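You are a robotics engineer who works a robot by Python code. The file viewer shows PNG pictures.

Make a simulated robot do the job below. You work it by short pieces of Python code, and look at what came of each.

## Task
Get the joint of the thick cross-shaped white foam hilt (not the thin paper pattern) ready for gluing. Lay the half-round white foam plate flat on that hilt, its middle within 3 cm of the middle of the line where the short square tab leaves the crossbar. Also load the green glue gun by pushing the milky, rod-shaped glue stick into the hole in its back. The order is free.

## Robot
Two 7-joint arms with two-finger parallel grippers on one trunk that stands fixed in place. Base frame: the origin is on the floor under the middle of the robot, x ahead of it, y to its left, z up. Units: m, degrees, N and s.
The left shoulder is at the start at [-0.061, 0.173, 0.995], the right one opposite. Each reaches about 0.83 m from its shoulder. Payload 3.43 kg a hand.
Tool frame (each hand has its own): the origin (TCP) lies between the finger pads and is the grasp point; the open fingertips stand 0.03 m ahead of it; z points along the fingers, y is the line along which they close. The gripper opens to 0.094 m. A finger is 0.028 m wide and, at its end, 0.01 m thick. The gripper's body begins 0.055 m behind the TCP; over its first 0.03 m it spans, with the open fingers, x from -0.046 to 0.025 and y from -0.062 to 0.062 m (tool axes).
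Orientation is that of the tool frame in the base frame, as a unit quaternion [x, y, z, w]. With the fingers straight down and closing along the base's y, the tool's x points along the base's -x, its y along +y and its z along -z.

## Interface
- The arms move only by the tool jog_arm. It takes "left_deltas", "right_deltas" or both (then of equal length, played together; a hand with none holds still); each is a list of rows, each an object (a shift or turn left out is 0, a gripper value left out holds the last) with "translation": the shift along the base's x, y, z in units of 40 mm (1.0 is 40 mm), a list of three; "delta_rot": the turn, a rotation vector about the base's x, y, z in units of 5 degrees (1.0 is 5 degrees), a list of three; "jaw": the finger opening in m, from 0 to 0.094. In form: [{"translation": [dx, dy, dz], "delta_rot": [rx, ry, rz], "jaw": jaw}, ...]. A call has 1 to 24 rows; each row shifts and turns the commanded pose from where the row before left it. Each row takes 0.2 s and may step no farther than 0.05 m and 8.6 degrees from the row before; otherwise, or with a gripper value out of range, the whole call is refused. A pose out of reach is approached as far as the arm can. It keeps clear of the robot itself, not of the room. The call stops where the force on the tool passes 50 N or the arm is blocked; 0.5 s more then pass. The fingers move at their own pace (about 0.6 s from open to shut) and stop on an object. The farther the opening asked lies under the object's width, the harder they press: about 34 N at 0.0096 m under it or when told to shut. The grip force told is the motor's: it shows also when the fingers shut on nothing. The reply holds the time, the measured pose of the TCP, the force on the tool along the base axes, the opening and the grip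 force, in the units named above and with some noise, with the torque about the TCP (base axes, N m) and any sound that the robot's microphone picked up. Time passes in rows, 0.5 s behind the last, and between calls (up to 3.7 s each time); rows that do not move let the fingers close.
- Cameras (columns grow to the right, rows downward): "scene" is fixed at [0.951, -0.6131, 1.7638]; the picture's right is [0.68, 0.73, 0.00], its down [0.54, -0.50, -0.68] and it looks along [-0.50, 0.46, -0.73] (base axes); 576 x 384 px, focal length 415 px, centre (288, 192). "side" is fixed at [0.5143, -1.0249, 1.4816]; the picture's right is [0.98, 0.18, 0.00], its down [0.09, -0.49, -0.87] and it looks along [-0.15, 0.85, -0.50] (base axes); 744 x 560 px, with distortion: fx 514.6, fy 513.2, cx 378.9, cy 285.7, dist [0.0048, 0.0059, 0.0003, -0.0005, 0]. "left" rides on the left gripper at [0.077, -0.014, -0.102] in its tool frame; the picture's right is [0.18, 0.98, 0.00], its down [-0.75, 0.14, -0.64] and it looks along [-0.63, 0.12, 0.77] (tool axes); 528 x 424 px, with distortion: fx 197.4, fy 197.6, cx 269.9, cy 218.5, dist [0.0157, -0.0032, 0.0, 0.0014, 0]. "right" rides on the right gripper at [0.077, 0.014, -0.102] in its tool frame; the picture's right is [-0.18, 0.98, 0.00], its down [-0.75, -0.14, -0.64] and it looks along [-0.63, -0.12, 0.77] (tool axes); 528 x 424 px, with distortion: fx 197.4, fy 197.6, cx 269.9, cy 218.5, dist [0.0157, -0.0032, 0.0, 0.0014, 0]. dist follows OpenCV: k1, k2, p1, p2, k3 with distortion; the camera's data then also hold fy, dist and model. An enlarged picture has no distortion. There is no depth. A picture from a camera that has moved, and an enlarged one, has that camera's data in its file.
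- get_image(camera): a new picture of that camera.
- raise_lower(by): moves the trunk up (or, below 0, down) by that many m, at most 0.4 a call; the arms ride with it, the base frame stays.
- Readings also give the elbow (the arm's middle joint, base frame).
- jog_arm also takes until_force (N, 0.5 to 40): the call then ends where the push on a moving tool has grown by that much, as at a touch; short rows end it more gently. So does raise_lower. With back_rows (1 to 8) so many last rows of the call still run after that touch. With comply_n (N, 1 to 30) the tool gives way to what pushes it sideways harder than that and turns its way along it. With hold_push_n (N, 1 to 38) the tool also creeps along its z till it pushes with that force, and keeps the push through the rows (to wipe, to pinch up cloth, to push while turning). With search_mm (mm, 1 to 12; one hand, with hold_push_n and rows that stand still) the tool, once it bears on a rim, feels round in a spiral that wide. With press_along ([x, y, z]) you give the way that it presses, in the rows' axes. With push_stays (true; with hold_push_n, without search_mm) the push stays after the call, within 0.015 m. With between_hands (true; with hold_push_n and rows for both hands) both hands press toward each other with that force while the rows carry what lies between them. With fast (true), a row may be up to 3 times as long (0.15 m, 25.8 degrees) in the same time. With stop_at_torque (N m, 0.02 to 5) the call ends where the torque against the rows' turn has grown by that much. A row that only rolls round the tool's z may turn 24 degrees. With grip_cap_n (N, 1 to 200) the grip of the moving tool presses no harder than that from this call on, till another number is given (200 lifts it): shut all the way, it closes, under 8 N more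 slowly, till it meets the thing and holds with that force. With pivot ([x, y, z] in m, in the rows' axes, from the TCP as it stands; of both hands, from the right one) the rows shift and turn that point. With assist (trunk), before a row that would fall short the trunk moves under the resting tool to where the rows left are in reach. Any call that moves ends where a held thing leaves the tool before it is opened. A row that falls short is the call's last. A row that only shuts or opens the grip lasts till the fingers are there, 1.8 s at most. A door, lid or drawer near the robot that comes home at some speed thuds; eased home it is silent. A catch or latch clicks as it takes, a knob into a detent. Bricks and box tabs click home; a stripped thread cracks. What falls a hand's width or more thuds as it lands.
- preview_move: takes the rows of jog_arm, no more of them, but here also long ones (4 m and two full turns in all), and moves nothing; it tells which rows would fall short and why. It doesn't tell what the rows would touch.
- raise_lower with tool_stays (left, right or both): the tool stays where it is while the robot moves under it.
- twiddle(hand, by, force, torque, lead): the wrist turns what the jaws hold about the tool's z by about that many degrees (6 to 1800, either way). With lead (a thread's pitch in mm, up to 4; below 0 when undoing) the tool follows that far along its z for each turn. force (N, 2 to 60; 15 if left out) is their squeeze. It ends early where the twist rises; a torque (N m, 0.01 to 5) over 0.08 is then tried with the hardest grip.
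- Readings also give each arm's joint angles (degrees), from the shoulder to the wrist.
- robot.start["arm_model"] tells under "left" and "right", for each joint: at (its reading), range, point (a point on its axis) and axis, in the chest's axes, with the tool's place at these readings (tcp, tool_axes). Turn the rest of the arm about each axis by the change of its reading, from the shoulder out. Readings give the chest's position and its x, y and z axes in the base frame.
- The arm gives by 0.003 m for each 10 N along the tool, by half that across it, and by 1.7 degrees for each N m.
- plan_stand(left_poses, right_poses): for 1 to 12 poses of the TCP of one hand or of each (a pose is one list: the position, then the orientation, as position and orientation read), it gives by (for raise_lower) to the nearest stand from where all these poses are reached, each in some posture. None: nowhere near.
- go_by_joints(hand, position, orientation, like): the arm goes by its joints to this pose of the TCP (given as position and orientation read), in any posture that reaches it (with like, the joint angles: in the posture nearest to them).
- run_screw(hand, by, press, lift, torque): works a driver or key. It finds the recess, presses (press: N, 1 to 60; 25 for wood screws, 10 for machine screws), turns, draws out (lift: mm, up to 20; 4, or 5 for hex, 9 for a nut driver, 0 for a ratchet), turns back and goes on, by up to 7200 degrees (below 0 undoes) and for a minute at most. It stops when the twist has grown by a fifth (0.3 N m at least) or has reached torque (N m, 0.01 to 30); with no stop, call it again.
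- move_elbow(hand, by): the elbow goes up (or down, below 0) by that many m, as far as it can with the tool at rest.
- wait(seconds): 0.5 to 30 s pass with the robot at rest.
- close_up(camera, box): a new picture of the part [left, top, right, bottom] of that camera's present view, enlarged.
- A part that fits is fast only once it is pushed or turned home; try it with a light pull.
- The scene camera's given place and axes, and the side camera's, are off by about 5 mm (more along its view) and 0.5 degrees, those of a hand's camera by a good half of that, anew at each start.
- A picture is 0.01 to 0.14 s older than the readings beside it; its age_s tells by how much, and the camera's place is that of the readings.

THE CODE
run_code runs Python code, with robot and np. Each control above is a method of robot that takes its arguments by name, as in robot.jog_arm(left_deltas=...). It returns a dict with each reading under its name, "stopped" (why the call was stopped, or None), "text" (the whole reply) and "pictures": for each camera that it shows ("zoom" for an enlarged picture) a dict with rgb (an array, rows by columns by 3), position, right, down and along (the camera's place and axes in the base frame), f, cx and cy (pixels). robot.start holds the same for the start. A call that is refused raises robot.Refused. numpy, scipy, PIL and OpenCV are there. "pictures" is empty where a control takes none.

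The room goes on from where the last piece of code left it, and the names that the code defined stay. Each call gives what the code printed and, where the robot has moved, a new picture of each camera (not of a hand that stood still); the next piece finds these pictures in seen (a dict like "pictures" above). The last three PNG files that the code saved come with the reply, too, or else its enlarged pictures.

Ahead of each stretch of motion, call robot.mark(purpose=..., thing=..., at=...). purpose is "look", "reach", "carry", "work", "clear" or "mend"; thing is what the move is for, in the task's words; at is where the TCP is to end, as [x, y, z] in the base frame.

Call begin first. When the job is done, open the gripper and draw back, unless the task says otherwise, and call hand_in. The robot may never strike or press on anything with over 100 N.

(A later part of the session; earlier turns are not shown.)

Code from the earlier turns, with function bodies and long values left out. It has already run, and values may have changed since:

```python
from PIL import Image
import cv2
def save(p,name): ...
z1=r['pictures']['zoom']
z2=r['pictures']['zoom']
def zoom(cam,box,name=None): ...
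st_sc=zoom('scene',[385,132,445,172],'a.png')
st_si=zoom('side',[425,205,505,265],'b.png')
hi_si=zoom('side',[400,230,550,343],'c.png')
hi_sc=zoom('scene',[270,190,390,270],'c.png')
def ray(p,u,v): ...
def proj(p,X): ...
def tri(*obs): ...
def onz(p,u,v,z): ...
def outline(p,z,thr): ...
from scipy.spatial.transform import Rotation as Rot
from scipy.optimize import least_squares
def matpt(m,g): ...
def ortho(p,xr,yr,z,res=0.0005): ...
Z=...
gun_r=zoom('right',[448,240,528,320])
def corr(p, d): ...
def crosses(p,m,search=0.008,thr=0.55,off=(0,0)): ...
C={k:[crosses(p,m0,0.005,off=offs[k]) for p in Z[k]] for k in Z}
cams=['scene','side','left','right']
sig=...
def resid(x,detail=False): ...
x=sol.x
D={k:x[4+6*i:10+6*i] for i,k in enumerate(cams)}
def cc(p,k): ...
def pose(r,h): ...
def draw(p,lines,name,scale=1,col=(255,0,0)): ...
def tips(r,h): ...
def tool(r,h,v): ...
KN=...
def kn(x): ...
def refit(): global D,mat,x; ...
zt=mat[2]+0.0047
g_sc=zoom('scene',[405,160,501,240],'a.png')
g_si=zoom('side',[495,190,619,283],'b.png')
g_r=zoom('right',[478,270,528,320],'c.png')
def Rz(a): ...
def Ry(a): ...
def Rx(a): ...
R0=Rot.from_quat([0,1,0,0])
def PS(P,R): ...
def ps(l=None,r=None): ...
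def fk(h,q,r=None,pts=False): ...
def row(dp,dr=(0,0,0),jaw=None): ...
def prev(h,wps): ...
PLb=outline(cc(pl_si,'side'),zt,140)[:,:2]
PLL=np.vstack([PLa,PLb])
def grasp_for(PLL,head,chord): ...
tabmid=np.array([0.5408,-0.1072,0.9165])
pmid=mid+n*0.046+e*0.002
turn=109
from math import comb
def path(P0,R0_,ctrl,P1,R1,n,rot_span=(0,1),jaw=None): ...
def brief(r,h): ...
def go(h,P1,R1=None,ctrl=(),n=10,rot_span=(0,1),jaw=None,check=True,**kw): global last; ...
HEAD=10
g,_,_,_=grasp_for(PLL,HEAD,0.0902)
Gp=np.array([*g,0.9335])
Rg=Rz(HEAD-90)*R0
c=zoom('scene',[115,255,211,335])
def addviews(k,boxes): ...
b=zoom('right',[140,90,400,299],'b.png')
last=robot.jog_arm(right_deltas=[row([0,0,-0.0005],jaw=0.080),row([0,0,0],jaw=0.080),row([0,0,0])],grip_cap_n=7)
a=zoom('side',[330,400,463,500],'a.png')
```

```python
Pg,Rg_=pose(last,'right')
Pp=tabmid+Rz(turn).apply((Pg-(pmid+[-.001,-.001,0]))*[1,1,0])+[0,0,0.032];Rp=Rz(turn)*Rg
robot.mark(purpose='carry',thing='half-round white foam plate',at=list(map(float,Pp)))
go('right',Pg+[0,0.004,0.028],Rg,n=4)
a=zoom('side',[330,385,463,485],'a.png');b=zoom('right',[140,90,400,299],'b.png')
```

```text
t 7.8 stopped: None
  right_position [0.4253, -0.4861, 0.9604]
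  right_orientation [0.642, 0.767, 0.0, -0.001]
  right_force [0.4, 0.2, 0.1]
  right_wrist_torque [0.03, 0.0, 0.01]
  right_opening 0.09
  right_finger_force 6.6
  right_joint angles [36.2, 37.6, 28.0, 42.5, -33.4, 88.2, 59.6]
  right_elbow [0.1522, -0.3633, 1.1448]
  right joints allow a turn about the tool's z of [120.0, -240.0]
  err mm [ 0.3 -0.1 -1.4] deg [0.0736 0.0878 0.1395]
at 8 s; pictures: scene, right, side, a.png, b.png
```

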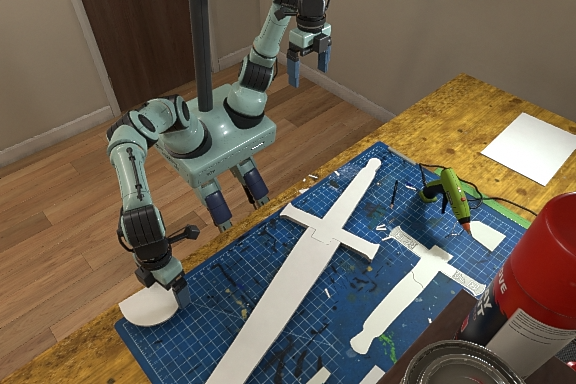

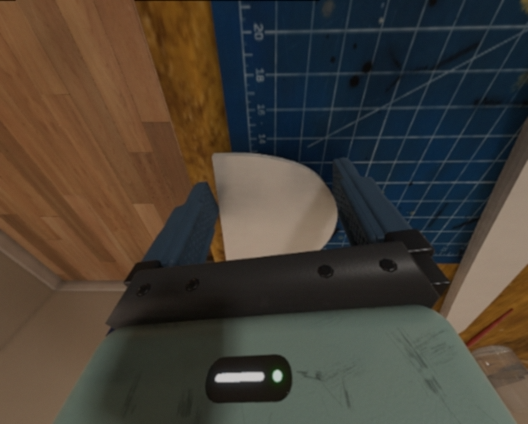

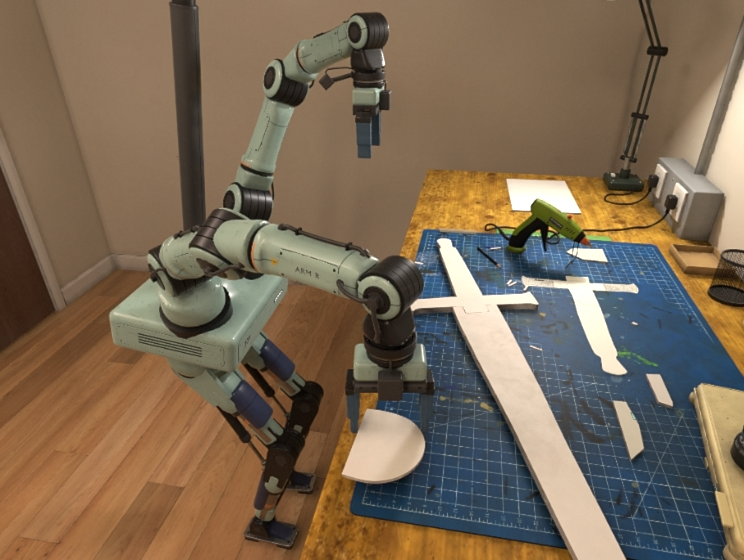

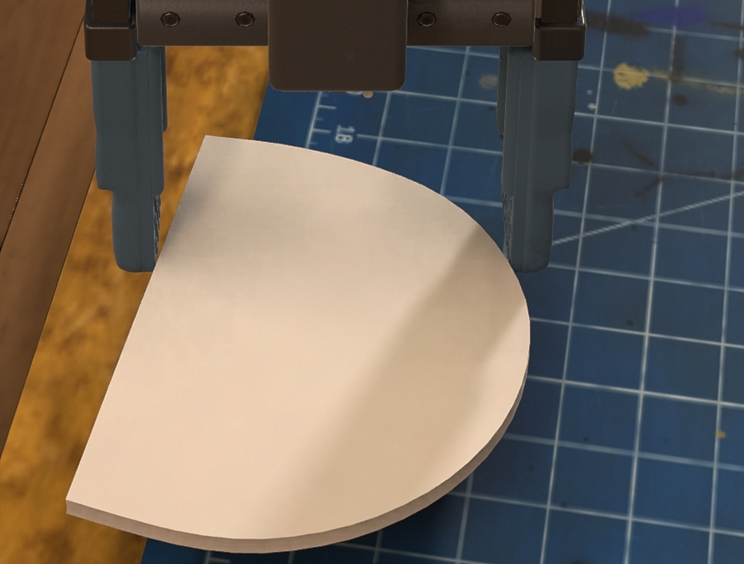

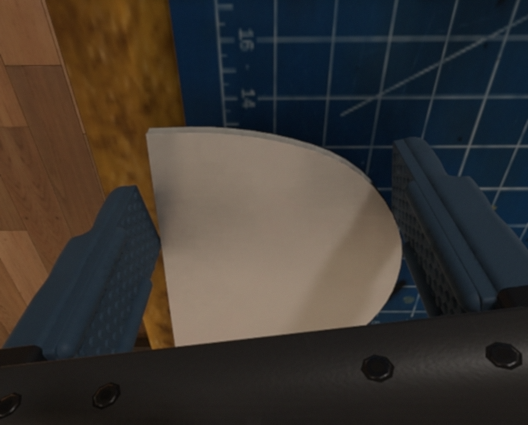

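```python
P,_=pose(last,'right')
print(Pp)
go('right',[Pp[0],Pp[1],0.957],Rp,ctrl=[P+[0.01,0.06,0.035],[Pp[0]-0.01,Pp[1]-0.03,1.0]],n=18,rot_span=(0,0.97))
b=zoom('right',[140,90,400,299],'b.png')
if last['stopped'] is None and last['right_opening']>0.087:
    go('right',[Pp[0],Pp[1],0.9470],Rp,n=5,until_force=2)
a=zoom('side',[400,250,550,363],'a.png');c=zoom('scene',[270,190,390,270],'c.png')
```

```text
[ 0.505  -0.1225  0.9485]
t 12.0 stopped: None
  right_position [0.5055, -0.123, 0.959]
  right_orientation [-0.248, 0.969, 0.0, 0.002]
  right_force [0.1, 0.6, 0.0]
  right_wrist_torque [-0.01, -0.05, 0.01]
  right_opening 0.09
  right_finger_force 5.9
  right_joint angles [3.2, 49.3, 42.7, 49.9, -52.7, 91.1, -2.3]
  right_elbow [0.2267, -0.2284, 1.1357]
  right joints allow a turn about the tool's z of [180.0, -170.0]
  err mm [ 0.4937 -0.4635  2.    ] deg [ 0.0574 -0.2218 -0.2884]
t 13.7 stopped: stopped in row 5 (right hand): the force on the tool changed by as much as was asked; the commanded pose now lies on the row's line, as far along as the tool got
  right_position [0.5036, -0.1228, 0.9494]
  right_orientation [-0.252, 0.968, -0.001, 0.002]
  right_force [0.2, 1.0, 1.0]
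  right_wrist_torque [0.02, -0.06, 0.01]
  right_opening 0.0899
  right_finger_force 5.4
  right_joint angles [4.1, 49.3, 42.5, 52.1, -52.6, 89.2, -1.9]
  right_elbow [0.2249, -0.2347, 1.1337]
  right joints allow a turn about the tool's z of [180.0, -170.0]
  stopped in row 5 (right hand) the force on the tool changed by as much as was asked; the commanded pose now lies on the row's line, as far along as the tool got
  err mm [-1.4063 -0.2635  2.4   ] deg [-0.0535 -0.2505  0.1839]
at 14 s; pictures: scene, right, side, b.png, a.png, c.png
```

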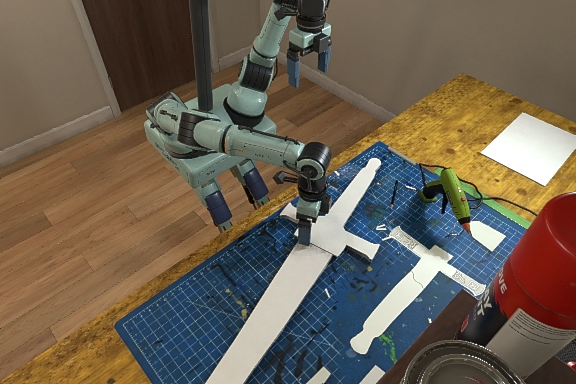

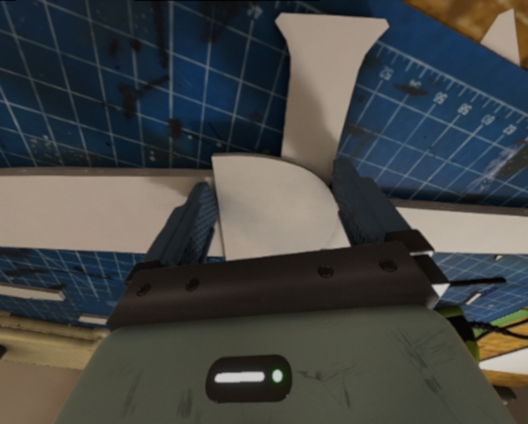

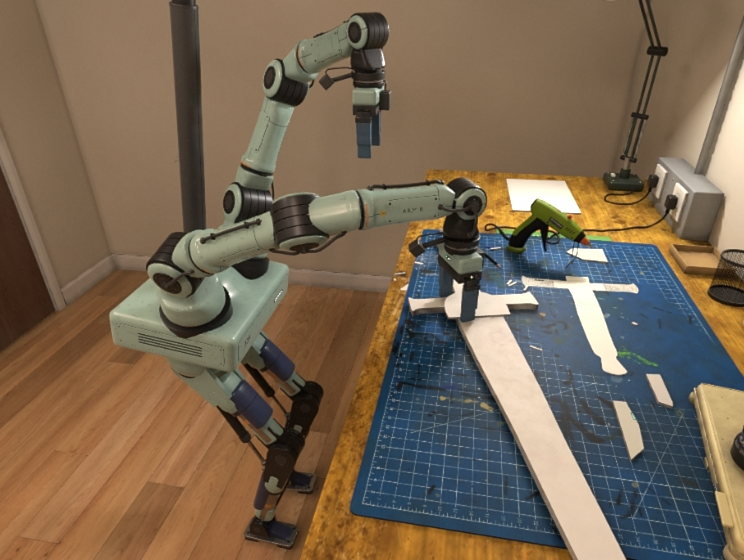

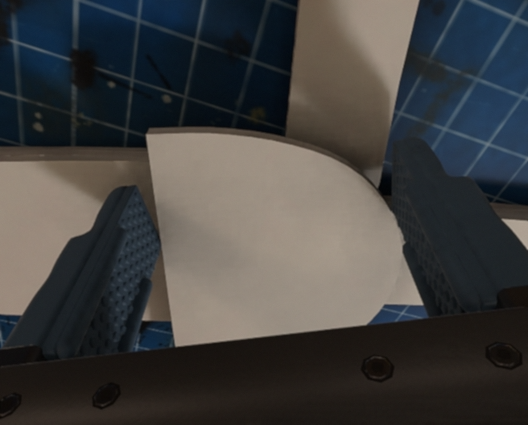

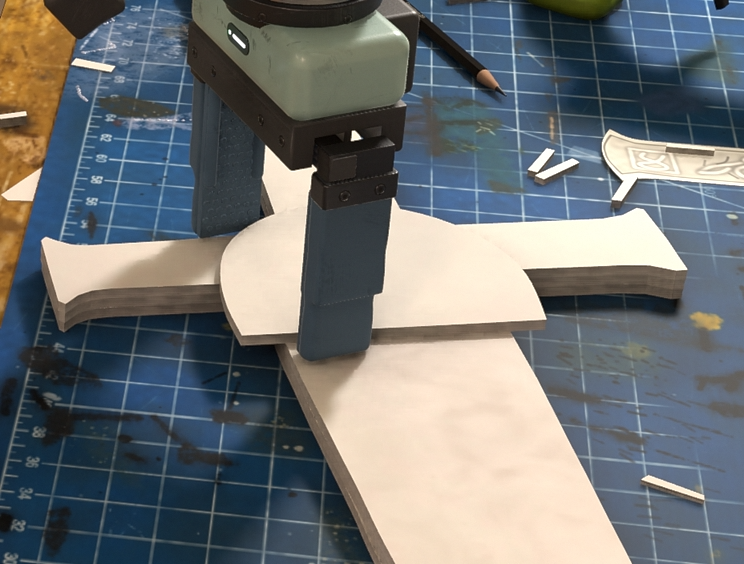

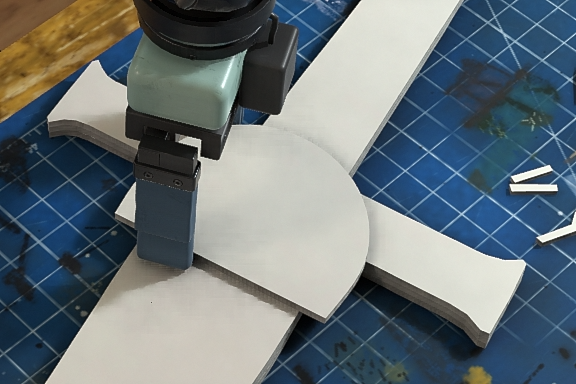

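```python
def t3(sc=None,si=None,r=None):
    o=[]
    if sc:o.append((cc(sc[0],'scene'),*sc[1:]))
    if si:o.append((cc(si[0],'side'),*si[1:]))
    if r:o.append((cc(r[0],'right'),*r[1:]))
    return tri(*o)
GP={'nozzle':t3((g_sc,368,359),(g_si,585,344)),
'red':t3((g_sc,339,188),(g_si,453,158)),
'pink':t3((g_sc,316,135),(g_si,386,122)),
'green':t3((g_sc,322,148),(g_si,401,133)),
'seam rear':t3((g_sc,270,41),(g_si,260,54),(g_r,421,308)),
'seam front':t3((g_sc,355,273),(g_si,526,246)),
'foot near':t3((g_sc,255,373),(g_si,426,474)),
'foot far':t3((g_sc,318,358),(g_si,460,442)),
'screw':t3(None,(g_si,317,197),(g_r,135,222)),
'trigger':t3((g_sc,241,257),(g_si,304,371),(gun_r,168,177)),
'base':t3((g_sc,168,176),(g_si,126,354),(gun_r,278,76)),
'cable top':t3((z1,224,78),(z2,116,186)),
'relief':t3((g_sc,155,122),(g_si,84,300),(gun_r,341,80)),
}
for k,v in GP.items():print(k,*v)
Sm=np.array([GP[k][0] for k in('nozzle','red','pink','green','seam rear','seam front','trigger')])
v=np.linalg.svd(Sm-Sm.mean(0))[2];print(v[2],np.degrees(np.arctan2(v[2][1],v[2][0])),(Sm-Sm.mean(0))@v[2])
o,d=ray(cc(g_r,'right'),415,259);H=o+d*((Sm.mean(0)-o)@v[2])/(d@v[2]);print('hole',H)
ax=GP['nozzle'][0]-H;print(np.linalg.norm(ax));ax/=np.linalg.norm(ax);print(ax,np.degrees(np.arcsin(ax[2])))
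for P_,hd,pit in [([0.65,0.19,0.96],25,15),([0.64,0.185,0.96],25,15),([0.64,0.185,0.96],10,15),([0.63,0.18,0.96],15,20)]:
    print(P_,hd,pit,prev('right',[([0.48,-0.12,1.02],Rp),(P_,Rz(hd)*Ry(pit-90)*R0)])['text'])
```

```text
nozzle [0.8023 0.1162 0.9661] [0.0, 0.0]
red [0.7469 0.1451 1.0272] [0.3, 0.3]
pink [0.7222 0.1602 1.0348] [0.2, 0.2]
green [0.7281 0.158  1.0315] [0.2, 0.2]
seam rear [0.6742 0.1869 1.0502] [0.7, 0.5, 0.9]
seam front [0.7759 0.1278 1.0002] [0.1, 0.1]
foot near [0.7548 0.1215 0.9025] [0.1, 0.1]
foot far [0.7724 0.1561 0.9011] [0.6, 0.6]
screw [0.7003 0.1533 1.0048] [0.4, 0.4]
trigger [0.7097 0.1667 0.923 ] [0.5, 0.8, 0.5]
base [0.6415 0.2068 0.9057] [1.0, 0.3, 1.1]
cable top [0.5675 0.2566 0.9461] [0.5, 0.5]
relief [0.6209 0.2142 0.9269] [1.4, 1.3, 0.2]
[ 0.4905  0.8715 -0.0001] 60.62826281151618 [ 0.0012 -0.0008  0.0003  0.0012 -0.     -0.0016 -0.0002]
hole [0.6663 0.1913 1.0392]
0.1716741246537968
[ 0.7919 -0.4375 -0.426 ] -25.216454414609807
[0.65, 0.19, 0.96] 25 15 every row is in reach
[0.64, 0.185, 0.96] 25 15 every row is in reach
[0.64, 0.185, 0.96] 10 15 every row is in reach
[0.63, 0.18, 0.96] 15 20 every row is in reach
at 14 s; pictures: scene, side
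```

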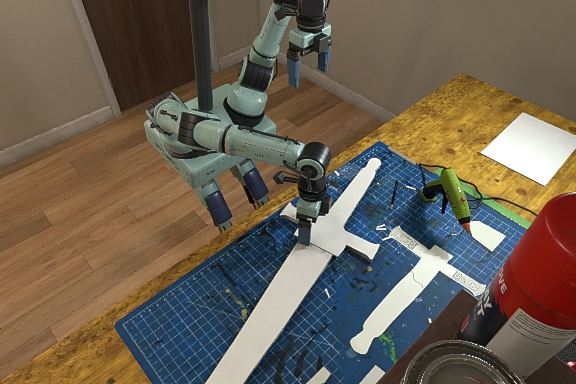

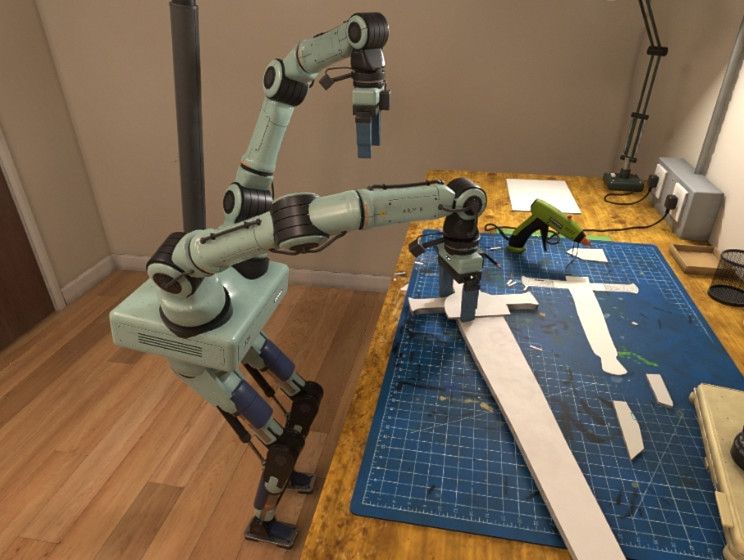

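```python
gh=-29.2
fw=np.array([np.cos(np.radians(gh)),np.sin(np.radians(gh)),0]);ng=np.array([-fw[1],fw[0],0]);up=np.array([0,0,1.])
O=np.array([H[0],H[1],0.9026])
def planeview(p,O,a,b,ar,br,res=0.00025,grid=True):
    A,B=np.meshgrid(np.arange(ar[0],ar[1],res),np.arange(br[1],br[0],-res))
    uv=proj(p,O+A.reshape(-1,1)*a+B.reshape(-1,1)*b).astype(np.float32)
    im=cv2.remap(np.asarray(p['rgb']).astype(np.uint8),uv[:,0].reshape(A.shape),uv[:,1].reshape(A.shape),cv2.INTER_CUBIC)
    im=(255*(im/255.)**0.65).astype(np.uint8)
    if grid:
        for t in np.arange(np.ceil(ar[0]/.02)*.02,ar[1],.02):
            for s in np.arange(np.ceil(br[0]/.02)*.02,br[1],.02):
                cv2.drawMarker(im,(int(round((t-ar[0])/res)),int(round((br[1]-s)/res))),(255,0,0),cv2.MARKER_CROSS,9,1)
            cv2.putText(im,str(int(round(t*1000))),(int((t-ar[0])/res)-10,12),0,0.45,(255,0,0),1)
        for s in np.arange(np.ceil(br[0]/.02)*.02,br[1],.02):cv2.putText(im,str(int(round(s*1000))),(2,int((br[1]-s)/res)),0,0.45,(255,0,0),1)
    return im
Image.fromarray(planeview(cc(z2,'side'),O,fw,up,(-.13,.17),(-.01,.17))).save('a.png')
Image.fromarray(planeview(cc(gun_r,'right'),O,fw,up,(-.13,.17),(-.01,.17))).save('b.png')
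Image.fromarray(planeview(cc(g_sc,'scene'),O,fw,up,(-.13,.17),(-.01,.17))).save('c.png')
```

```text
at 14 s; pictures: a.png, b.png, c.png
```

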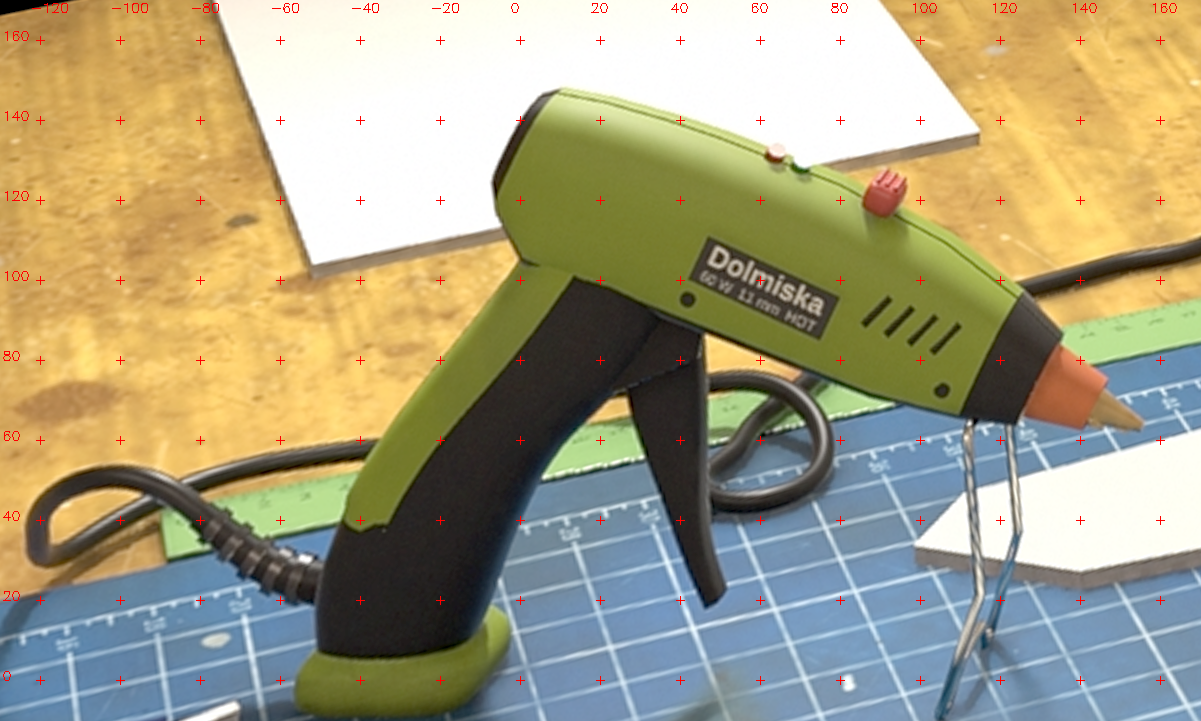

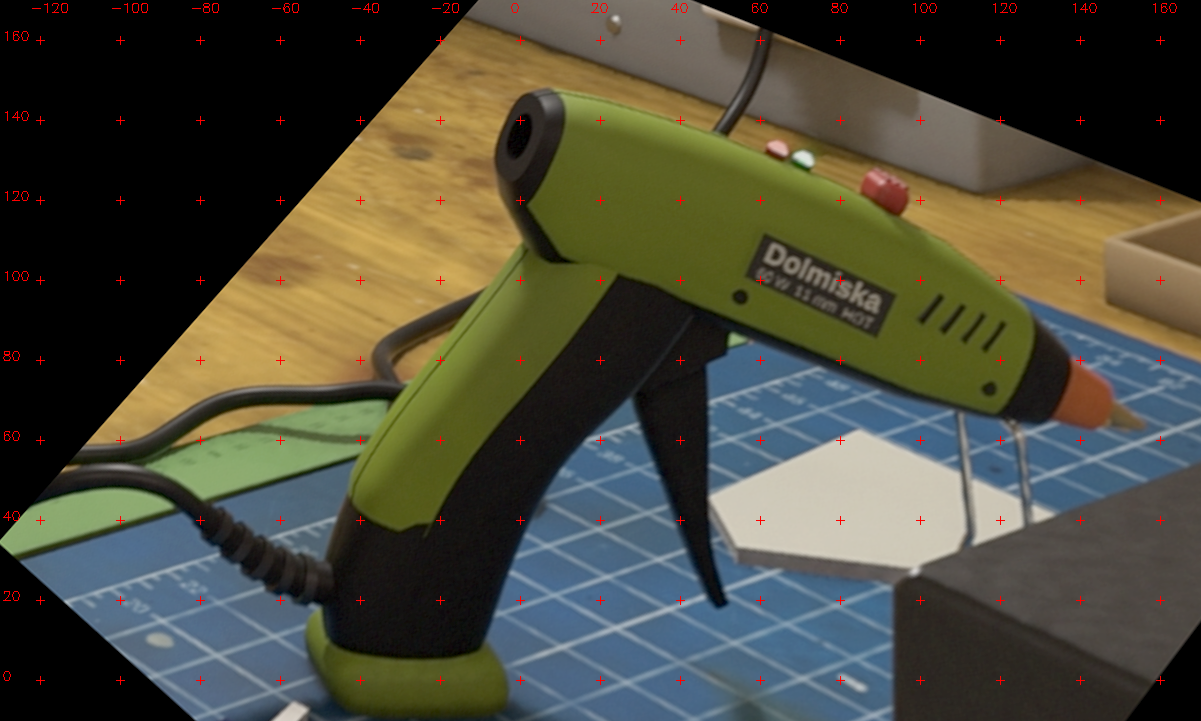

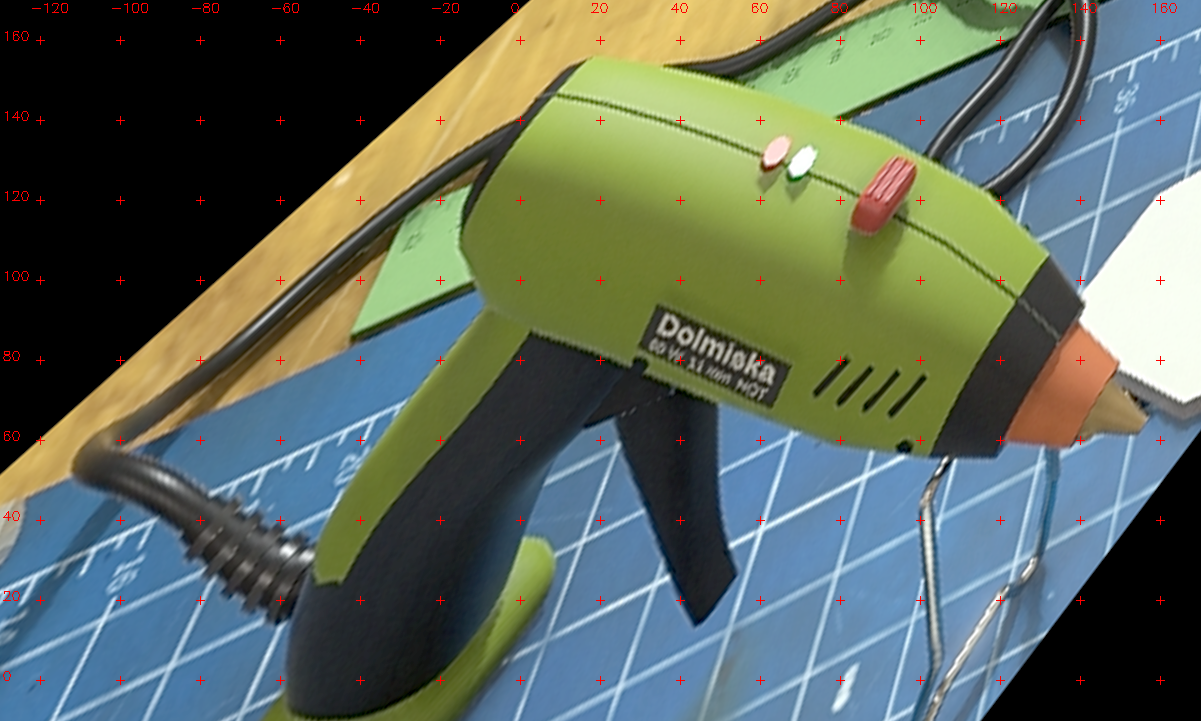

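```python
for xx in (0.76,0.77,0.775,0.78,0.79,0.80,0.81):
    print(xx,prev('left',[([xx,0.174,1.02],Ry(-90)*R0)])['text'][-170:], ps(l=[PS([xx-0.04,0.174,1.02],Ry(-90)*R0)])[0])
def frame(z,xh):
    z=np.array(z,float)/np.linalg.norm(z);y=np.cross(z,xh);y/=np.linalg.norm(y);return Rot.from_matrix(np.stack([np.cross(y,z),y,z],1))
def dirv(hd,pit):
    hd,pit=np.radians([hd,pit]);return np.array([np.cos(hd)*np.cos(pit),np.sin(hd)*np.cos(pit),-np.sin(pit)])
hax=np.sin(np.radians(29))*fw+np.cos(np.radians(29))*up
Hc=O-0.018*fw+0.054*up
for hd,pit in[(30,12),(33,16),(36,18),(40,20)]:
    Rh=frame(dirv(hd,pit),hax);Ph=Hc-0.016*dirv(hd,pit)
    Pn,Rn=pose(last,'right');rv=(Rh*Rn.inv()).as_rotvec();print(hd,pit,np.degrees(np.linalg.norm(rv)),rv/np.linalg.norm(rv))
    print(prev('right',[(Pn+[-0.02,0,0.06],Rn),(Ph-0.07*dirv(hd,pit)+[0,0,.03],Rh),(Ph,Rh)])['text'],ps(r=[PS(Ph,Rh)])[0])
for al in(15,20,25):
    Rs=Ry(al-90)*R0;Ps=np.array([0.456,0.288,0.9035])-Rs.apply([0.014,0,0.03])
    Ri=Rz(gh)*Ry(al+25.2-90)*R0;tipl=Rs.inv().apply(np.array([0.539,0.288,0.908])-Ps)
    w=[(Ps+[-.02,0,.08],Rs),(Ps,Rs),(Ps+[0,0,.12],Rs)]+[(H+dd*ax-Ri.apply(tipl),Ri) for dd in(-.03,0,.03,.05,.06,.075)]
    print(al,prev('left',w)['text'],ps(l=[PS(*w[-1])])[0])
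```

```text
0.76 every row is in reach 0.0
0.77 every row is in reach 0.0
0.775 hed; short by 0.008 m and 1.0 degrees; the last pose is in reach with the trunk moved by 0.05 m; with assist the robot looks for a place from which the rows are in reach) 0.0
0.78 hed; short by 0.014 m and 2.0 degrees; the last pose is in reach with the trunk moved by 0.05 m; with assist the robot looks for a place from which the rows are in reach) None
0.79 hed; short by 0.028 m and 5.0 degrees; the last pose is in reach with the trunk moved by 0.05 m; with assist the robot looks for a place from which the rows are in reach) None
0.8 s stretched; short by 0.042 m and 7.0 degrees; no clear posture reaches the last pose from here; with assist the robot looks for a place from which the rows are in reach) None
0.81 s stretched; short by 0.053 m and 9.0 degrees; no clear posture reaches the last pose from here; with assist the robot looks for a place from which the rows are in reach) None
30 12 161.3925288808566 [-0.4761 -0.4253  0.7697]
every row is in reach 0.0
33 16 162.66871257870804 [-0.4411 -0.4206  0.7928]
every row is in reach 0.0
36 18 164.22088712134743 [-0.4162 -0.4239  0.8044]
every row is in reach None
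40 20 166.4421207538935 [-0.3867 -0.43    0.8158]
every row is in reach None
15 every row is in reach None
20 left hand would fall short: row 4, 5, 6, 7, 8, 9 (row 4: joint 1 at its end (1 is at the shoulder); short by 0.026 m and 6.0 degrees; the last pose is in reach with the trunk moved by 0.05 m; with assist the robot looks for a place from which the rows are in reach) None
25 left hand would fall short: row 7, 8, 9 (row 7: the arm is stretched; short by 0.02 m and 0.0 degrees; the last pose is in reach with the trunk moved by 0.05 m; with assist the robot looks for a place from which the rows are in reach) None
at 14 s; pictures: scene, side
```

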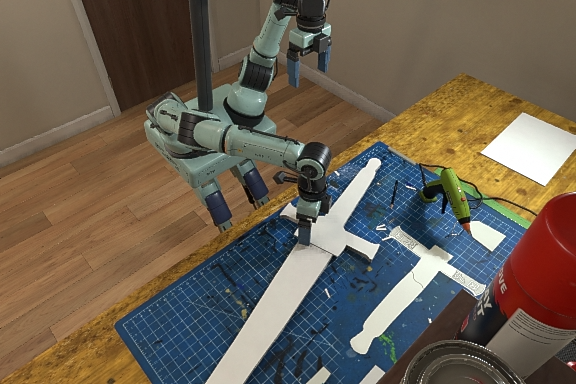

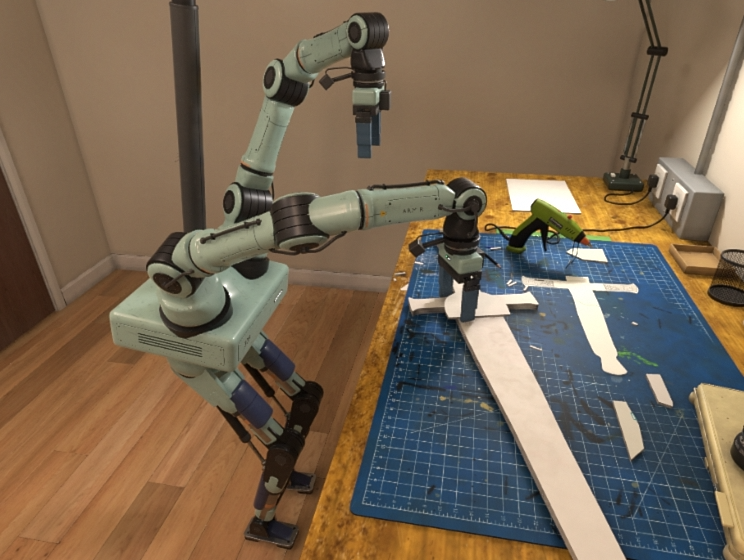

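```python
P,_=pose(last,'right')
robot.mark(purpose='clear',thing='half-round white foam plate',at=list(map(float,P+[0,0,0.055])))
last=robot.jog_arm(right_deltas=[row([0,0,0],jaw=0.094)]);print(last['right_opening'],last['stopped'])
last=robot.raise_lower(by=0.055);print(last['text'])
a=zoom('side',[400,250,550,363],'a.png');c=zoom('scene',[270,190,390,270],'c.png')
```

```text
0.0936 None
time: 15.8
left_position: [0.2879, 0.0704, 1.2636]
left_orientation: [0.0, 1.0, -0.001, 0.001]
left_force: [-0.6, -0.9, 0.3]
left_wrist_torque: [0.03, -0.03, 0.04]
left_opening: 0.094
left_finger_force: 0.1
left_joint angles: [-35.2, 8.2, 7.6, 76.4, -19.7, 104.8, 38.3]
left_elbow: [0.0626, 0.2347, 1.3595]
right_position: [0.5018, -0.1221, 1.0022]
right_orientation: [-0.252, 0.968, 0.0, 0.003]
right_force: [0.4, -0.1, 0.1]
right_wrist_torque: [-0.02, -0.02, 0.01]
right_opening: 0.0936
right_finger_force: 0.1
right_joint angles: [-4.8, 40.7, 14.1, 67.6, -30.8, 75.3, -5.8]
right_elbow: [0.2222, -0.2213, 1.2505]
trunk travel left (down, up): [-0.327, 0.008]
chest position: [-0.0581, -0.0002, 1.0555]
chest axes: [[0.9966, 0.0, -0.082], [0.0, 1.0, 0.0], [0.082, 0.0, 0.9966]]
at 16 s; pictures: scene, right, left, side, a.png, c.png
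```

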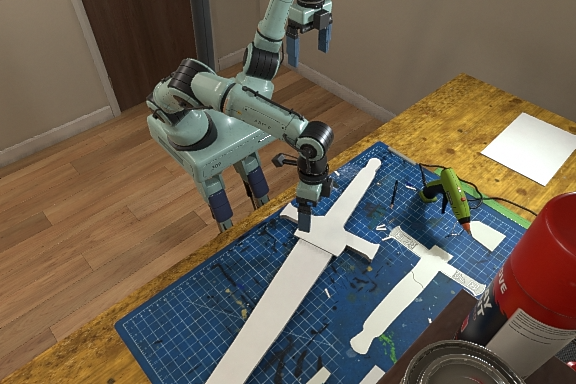

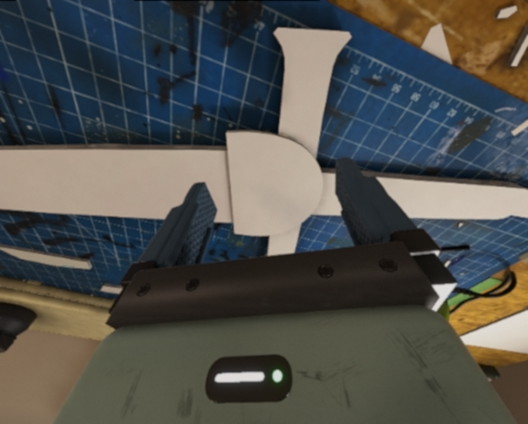

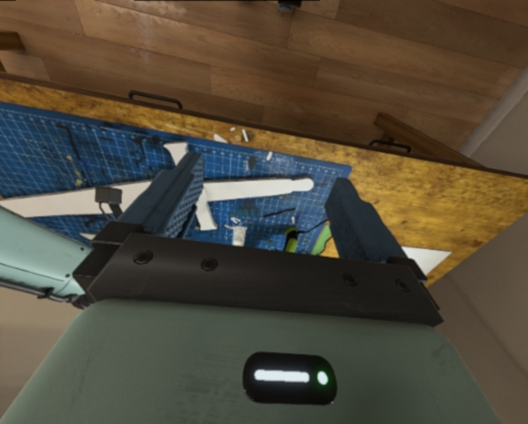

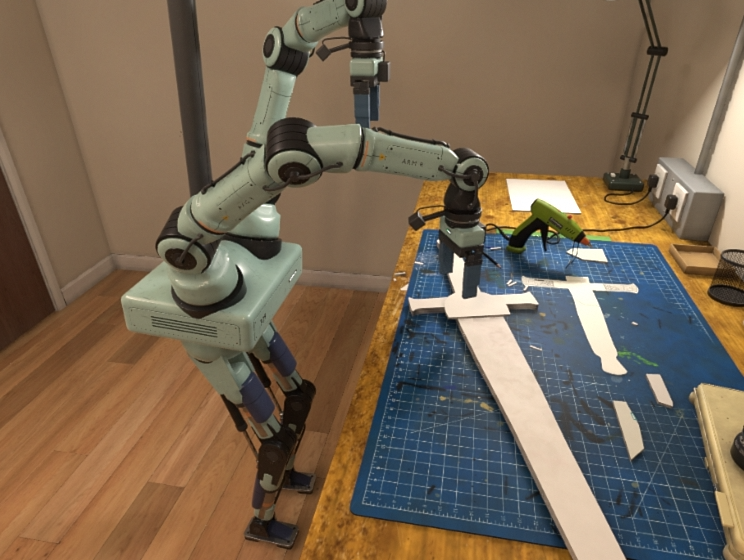

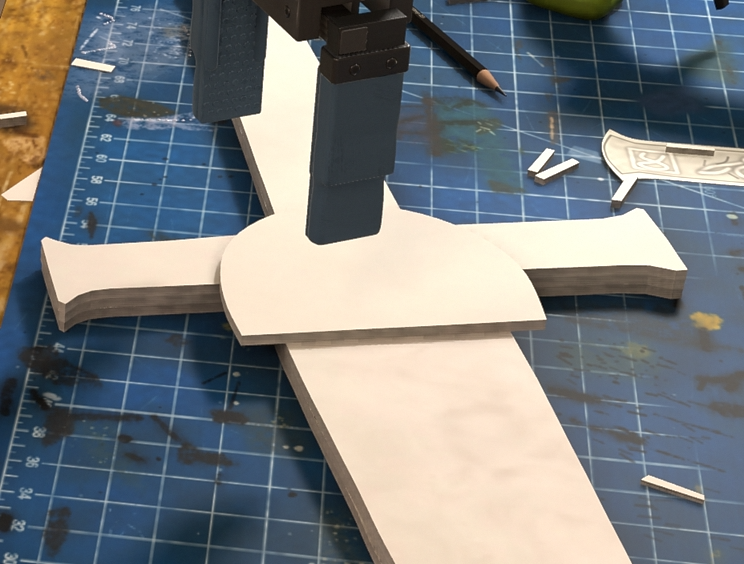

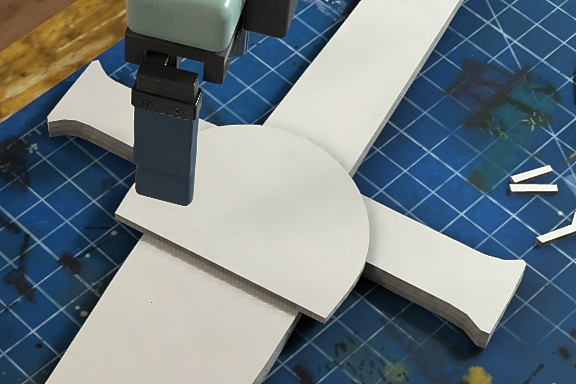

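```python
q1=t3((c,115,214),(a,241,336));q2=t3((c,327,318),(a,546,320));print(q1,q2)
tabmid=(t3((hi_sc,220,190),(hi_si,309,380))[0]+t3((hi_sc,303,231),(hi_si,426,374))[0])/2
ee=(q2[0]-q1[0]);ee/=np.linalg.norm(ee);print('plate middle - joint',(q1[0]+q2[0])/2+0.044*np.array([-ee[1],ee[0],0])-tabmid)
zs=0.9028+0.0055
for p,k,pts in((st_sc,'scene',[(36,154),(291,308)]),(st_si,'side',[(137,234),(479,256)])):
    print([onz(cc(p,k),u,v,zs) for u,v in pts])
SA=onz(cc(st_sc,'scene'),36,154,zs);SB=onz(cc(st_sc,'scene'),291,308,zs)
sd=(SB-SA)/np.linalg.norm(SB-SA);shd=np.degrees(np.arctan2(sd[1],sd[0]));print(shd)
for al in(15,18,20,25):
    Rs=Rz(shd)*Ry(al-90)*R0;Ps=SA+sd*0.015-[0,0,0.005]-Rs.apply([0.014,0,0.03])
    Ri=Rz(gh)*Ry(al+25.2-90)*R0;tipl=Rs.inv().apply(SB-Ps)
    w=[(Ps+[-.02,0,.08],Rs),(Ps,Rs),(Ps+[0,0,.12],Rs)]+[(H+dd*ax-Ri.apply(tipl),Ri) for dd in(-.03,0,.03,.05,.06,.075)]
    print(al,prev('left',w)['text'],ps(l=[PS(*w[-1])])[0])
```

```text
(array([ 0.4922, -0.1696,  0.921 ]), [0.3, 0.3]) (array([ 0.6122, -0.1356,  0.9204]), [0.0, 0.0])
plate middle - joint [-0.0007 -0.0015  0.0042]
[array([0.4408, 0.2868, 0.9083]), array([0.5402, 0.2872, 0.9083])]
[array([0.4399, 0.2866, 0.9083]), array([0.54  , 0.2874, 0.9083])]
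0.2353288308420016
15 every row is in reach 0.0
18 every row is in reach 0.0
20 every row is in reach 0.0
25 every row is in reach None
at 16 s; pictures: scene, side
```

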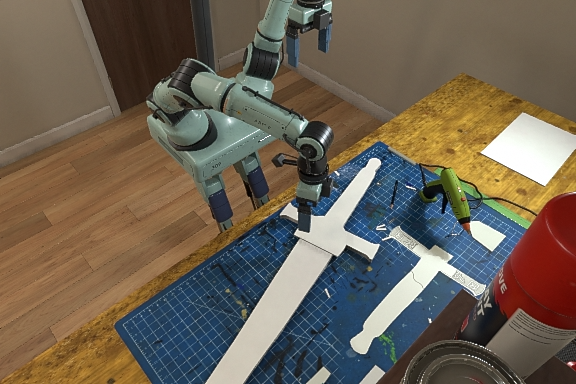

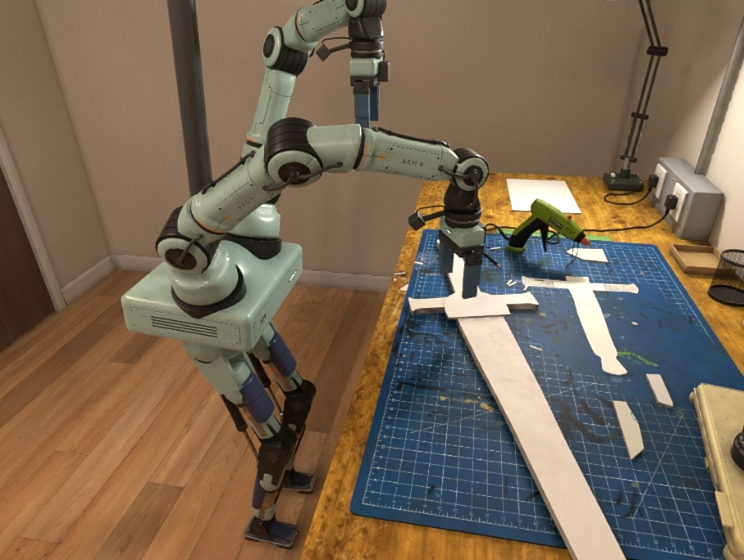

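```python
al=20
Rs=Rz(shd)*Ry(al-90)*R0;Ps=SA+sd*0.015-[0,0,0.005]-Rs.apply([0.014,0,0.03]);print(Ps)
robot.mark(purpose='reach',thing='glue stick',at=list(map(float,Ps)))
go('left',Ps+[-0.006,0,0.024],Rs,ctrl=[Ps+[-0.03,-0.02,0.17]],n=16,rot_span=(0,0.95),jaw=0.032)
print(last['chest position'])
stl=[[SA,SB]]
a=zoom('side',[380,180,504,273]);draw(cc(a,'side'),tips(last,'left')+stl,'a.png')
b=zoom('left',[200,100,340,212]);draw(cc(b,'left'),tips(last,'left')+stl,'b.png',2)
c=zoom('scene',[350,115,446,179]);draw(cc(c,'scene'),tips(last,'left')+stl,'c.png',1.5)
```

```text
[0.4324 0.2867 0.9267]
t 21.1 stopped: None
  left_position [0.4278, 0.2864, 0.9519]
  left_orientation [-0.002, 0.821, 0.001, 0.571]
  left_force [0.8, 0.0, 0.1]
  left_wrist_torque [0.0, -0.01, 0.03]
  left_opening 0.0323
  left_finger_force 0.0
  left_joint angles [-92.4, -68.8, -93.7, 138.6, -163.6, 51.8, 81.0]
  left_elbow [0.0228, 0.4925, 1.0603]
  left joints allow a turn about the tool's z of [250.0, -110.0]
  err mm [ 1.4394 -0.3229  1.1837] deg [-0.0383  0.3632  0.0181]
[-0.0565, -0.0, 1.0574]
at 21 s; pictures: scene, left, side, a.png, b.png, c.png
```

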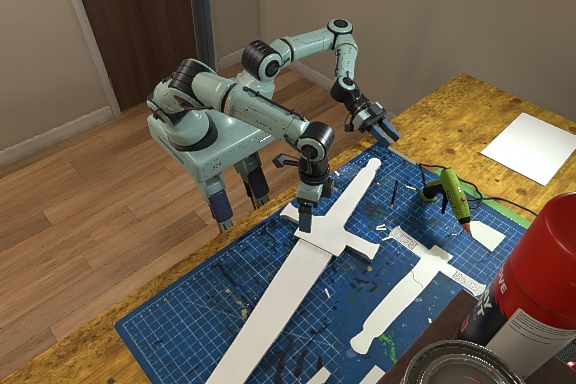

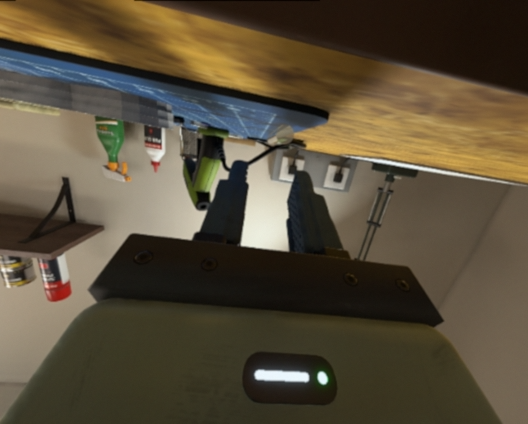

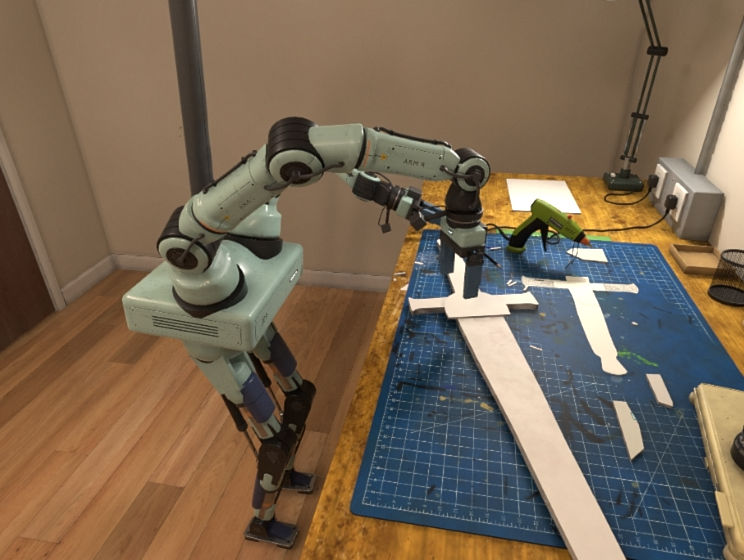

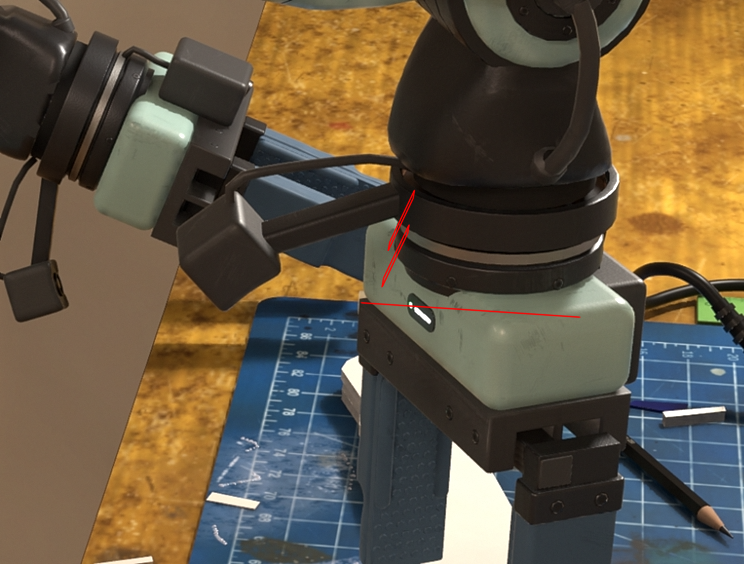

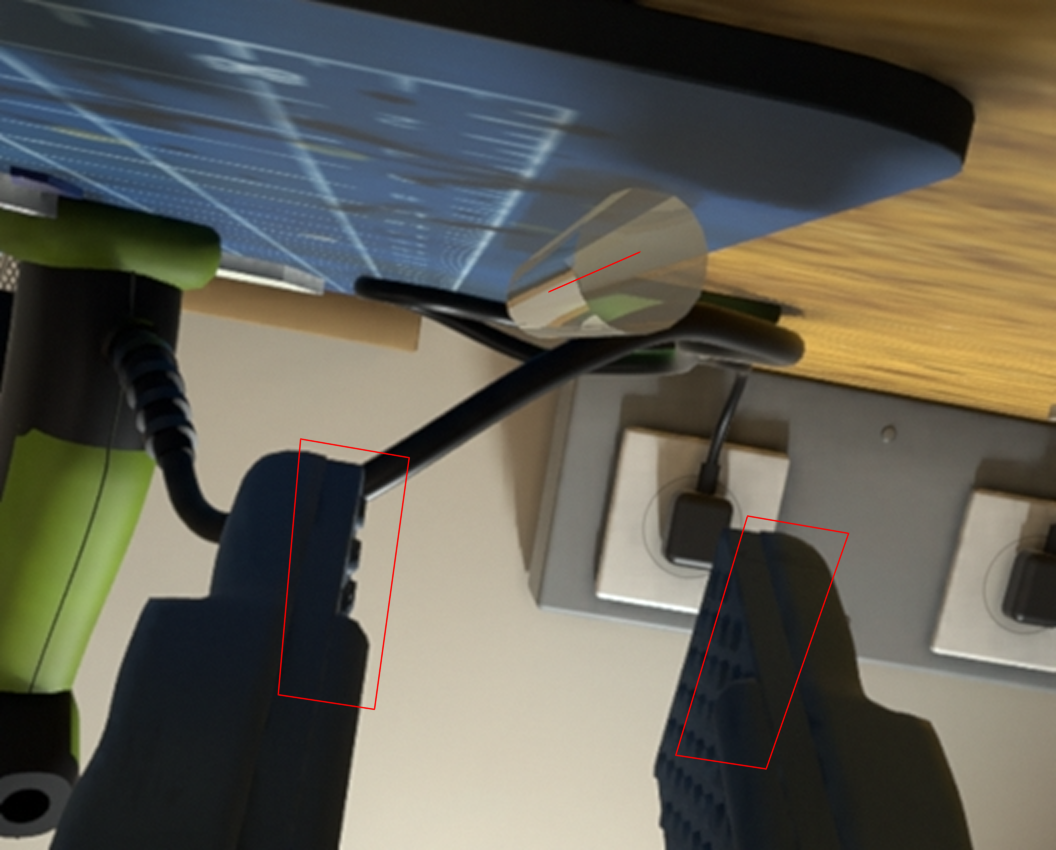

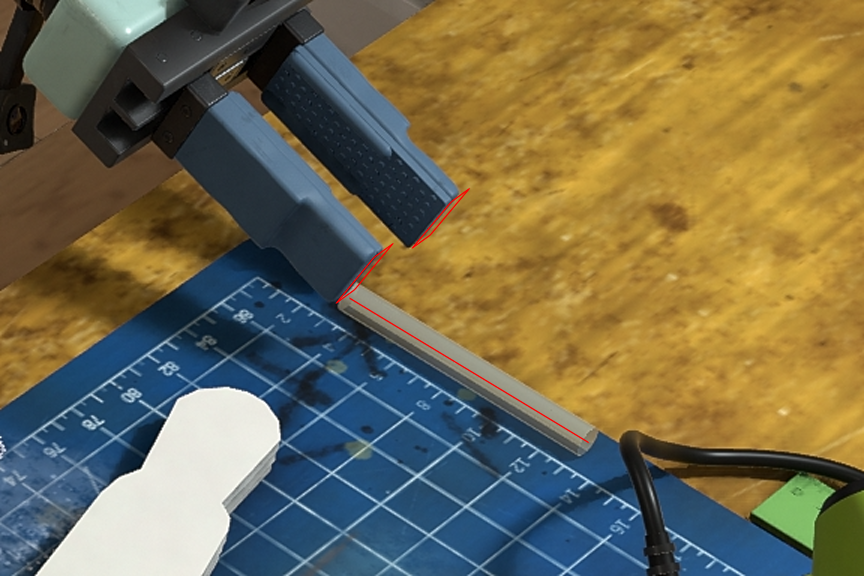

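```python
bl=b;cl=c
br=zoom('right',[140,90,400,299])
ol=last['left_opening']/2;orr=last['right_opening']/2
HK=[('left',bl,(364/2,466/2),tool(last,'left',[.013,-ol,.03])),('left',bl,(724/2,531/2),tool(last,'left',[.013,ol,.03])),('left',bl,(655/2,775/2),tool(last,'left',[-.013,ol,.03])),
('right',br,(131,187),tool(last,'right',[.013,-orr,.03])),('right',br,(157,243.5),tool(last,'right',[-.013,-orr,.03])),('right',br,(399.5,139),tool(last,'right',[.013,orr,.03])),('right',br,(398.5,207),tool(last,'right',[-.013,orr,.03]))]
KN.append(('scene',cl,(409/1.5,247/1.5),tool(last,'left',[.013,ol,.03])))
addviews('right',[[150,0,400,200]])
Z['left'].append(bl);C['left'].append(np.array([[0,0.876,570/2,113/2,0,0]])[:0])
print('far corner of the grid',onz(cc(st_si,'side'),29,257,mat[2])-mat[:3],onz(cc(cl,'scene'),256/1.5,280/1.5,mat[2])-mat[:3])
TIE=[[('left',bl,570/2,113/2),('side',st_si,29,257),('scene',cl,256/1.5,280/1.5)],
     [('left',bl,641/2,261/2),('side',st_si,137,234),('scene',st_sc,36,154)]]
def pkey(p):return tuple(np.round(np.array(p['position'])/0.004).astype(int))
def refit2():
    global x,D,mat,DP,cc
    poses=[]
    def idx(p):
        for i,q in enumerate(poses):
            if np.linalg.norm(q-p['position'])<0.002:return i
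        poses.append(np.array(p['position']));return len(poses)-1
    for k in('left','right'):
        for p in Z[k]:idx(p)
    for t in TIE:
        for k,p,u,v in t:
            if k in('left','right'):idx(p)
    sp=np.array([.0005]*3+[np.radians(.1)]*3)
    def cam(y,k,p,pn=True):
        i=cams.index(k);d=y[4+6*i:10+6*i]
        if pn and k in('left','right'):j=idx(p);d=d+y[28+6*j:34+6*j]
        return corr(p,d)
    def f(y,det=False):
        r=[(y[4+6*i:10+6*i])/sig[k] for i,k in enumerate(cams)]+[(y[28:].reshape(-1,6)/sp).ravel()]
        for k in cams:
            for p,c_ in zip(Z[k],C[k]):
                if len(c_)==0:continue
                q=cam(y,k,p);X=matpt(y[:4],c_[:,:2]);e=((proj(q,X)-c_[:,2:4])/p['f']*np.linalg.norm(X-q['position'],axis=1)[:,None]).ravel()/0.0005
                r.append(e/(1+e*e)**0.35)
        e=[]
        for k,p,uv,X in KN+HK:
            q=cam(y,k,p,False);e.append((proj(q,X)[0]-uv)/p['f']*np.linalg.norm(X-q['position'])/0.0005)
        for t in TIE:
            ob=[(cam(y,k,p),u,v) for k,p,u,v in t];X=tri(*ob)[0]
            for q,u,v in ob:e.append((proj(q,X)[0]-(u,v))/q['f']*np.linalg.norm(X-q['position'])/0.0005)
        if det:return np.array(e)*0.5
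        return np.concatenate(r+e)
    s=least_squares(f,np.r_[x[:28],np.zeros(6*len(poses))],x_scale=0.003);x=s.x[:28];mat=x[:4]
    D={k:x[4+6*i:10+6*i] for i,k in enumerate(cams)}
    print(mat,f(s.x,True).round(1).tolist())
    for k in D:print(k,D[k][:3]*1000,np.degrees(D[k][3:]))
    print((s.x[28:].reshape(-1,6)/sp).round(1))
refit2()
SA=tri((cc(bl,'left'),641/2,261/2),(cc(st_si,'side'),137,234),(cc(st_sc,'scene'),36,154));SB=t3((st_sc,291,308),(st_si,479,256));print(SA,SB)
SA=SA[0];SB=SB[0]
draw(cc(bl,'left'),tips(last,'left')+[[SA,SB]],'b.png',2)
gl0=zoom('left',[160,120,260,220],'a.png')
```

```text
right 20 [0.0006 0.0014]
far corner of the grid [0.0009 0.8795 0.    ] [0.0016 0.8784 0.    ]
[ 0.4081 -0.6007  0.9019  0.    ] [[-0.1, -0.7], [-0.3, -0.0], [-0.5, 0.3], [1.0, -0.1], [1.5, 1.2], [-0.5, 0.6], [-0.1, -1.8], [0.6, -0.3], [0.4, -0.4], [-0.4, 0.7], [-0.8, -0.2], [-0.3, -0.5], [0.2, 0.2], [0.2, -0.6], [0.1, -0.0], [0.3, 0.1], [-0.3, -0.2]]
scene [-4.224  -0.1745  4.0736] [ 0.2508  0.0126 -0.4335]
side [-4.3367  0.0661 -4.6577] [ 0.0049 -0.3166  0.1242]
left [0.3001 0.2728 4.6396] [-0.3791  0.0472  0.1652]
right [ 0.1022 -0.9189  2.4485] [-0.2618 -0.3021 -0.2173]
[[-1.3  0.9 -0.6 -0.8 -0.7  0.2]
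 [-0.4 -0.9 -0.5  0.4 -0.1 -0.1]
 [ 1.4  0.7  0.  -1.   0.1 -0.2]
 [-0.7 -1.1 -1.1  0.8 -0.1 -0.4]
 [-0.1  0.4 -0.7 -0.1  0.1  0. ]]
(array([0.4397, 0.289 , 0.9074]), [0.4, 0.4, 0.4]) (array([0.5396, 0.2891, 0.9075]), [0.1, 0.1])
at 21 s; pictures: b.png, a.png
```

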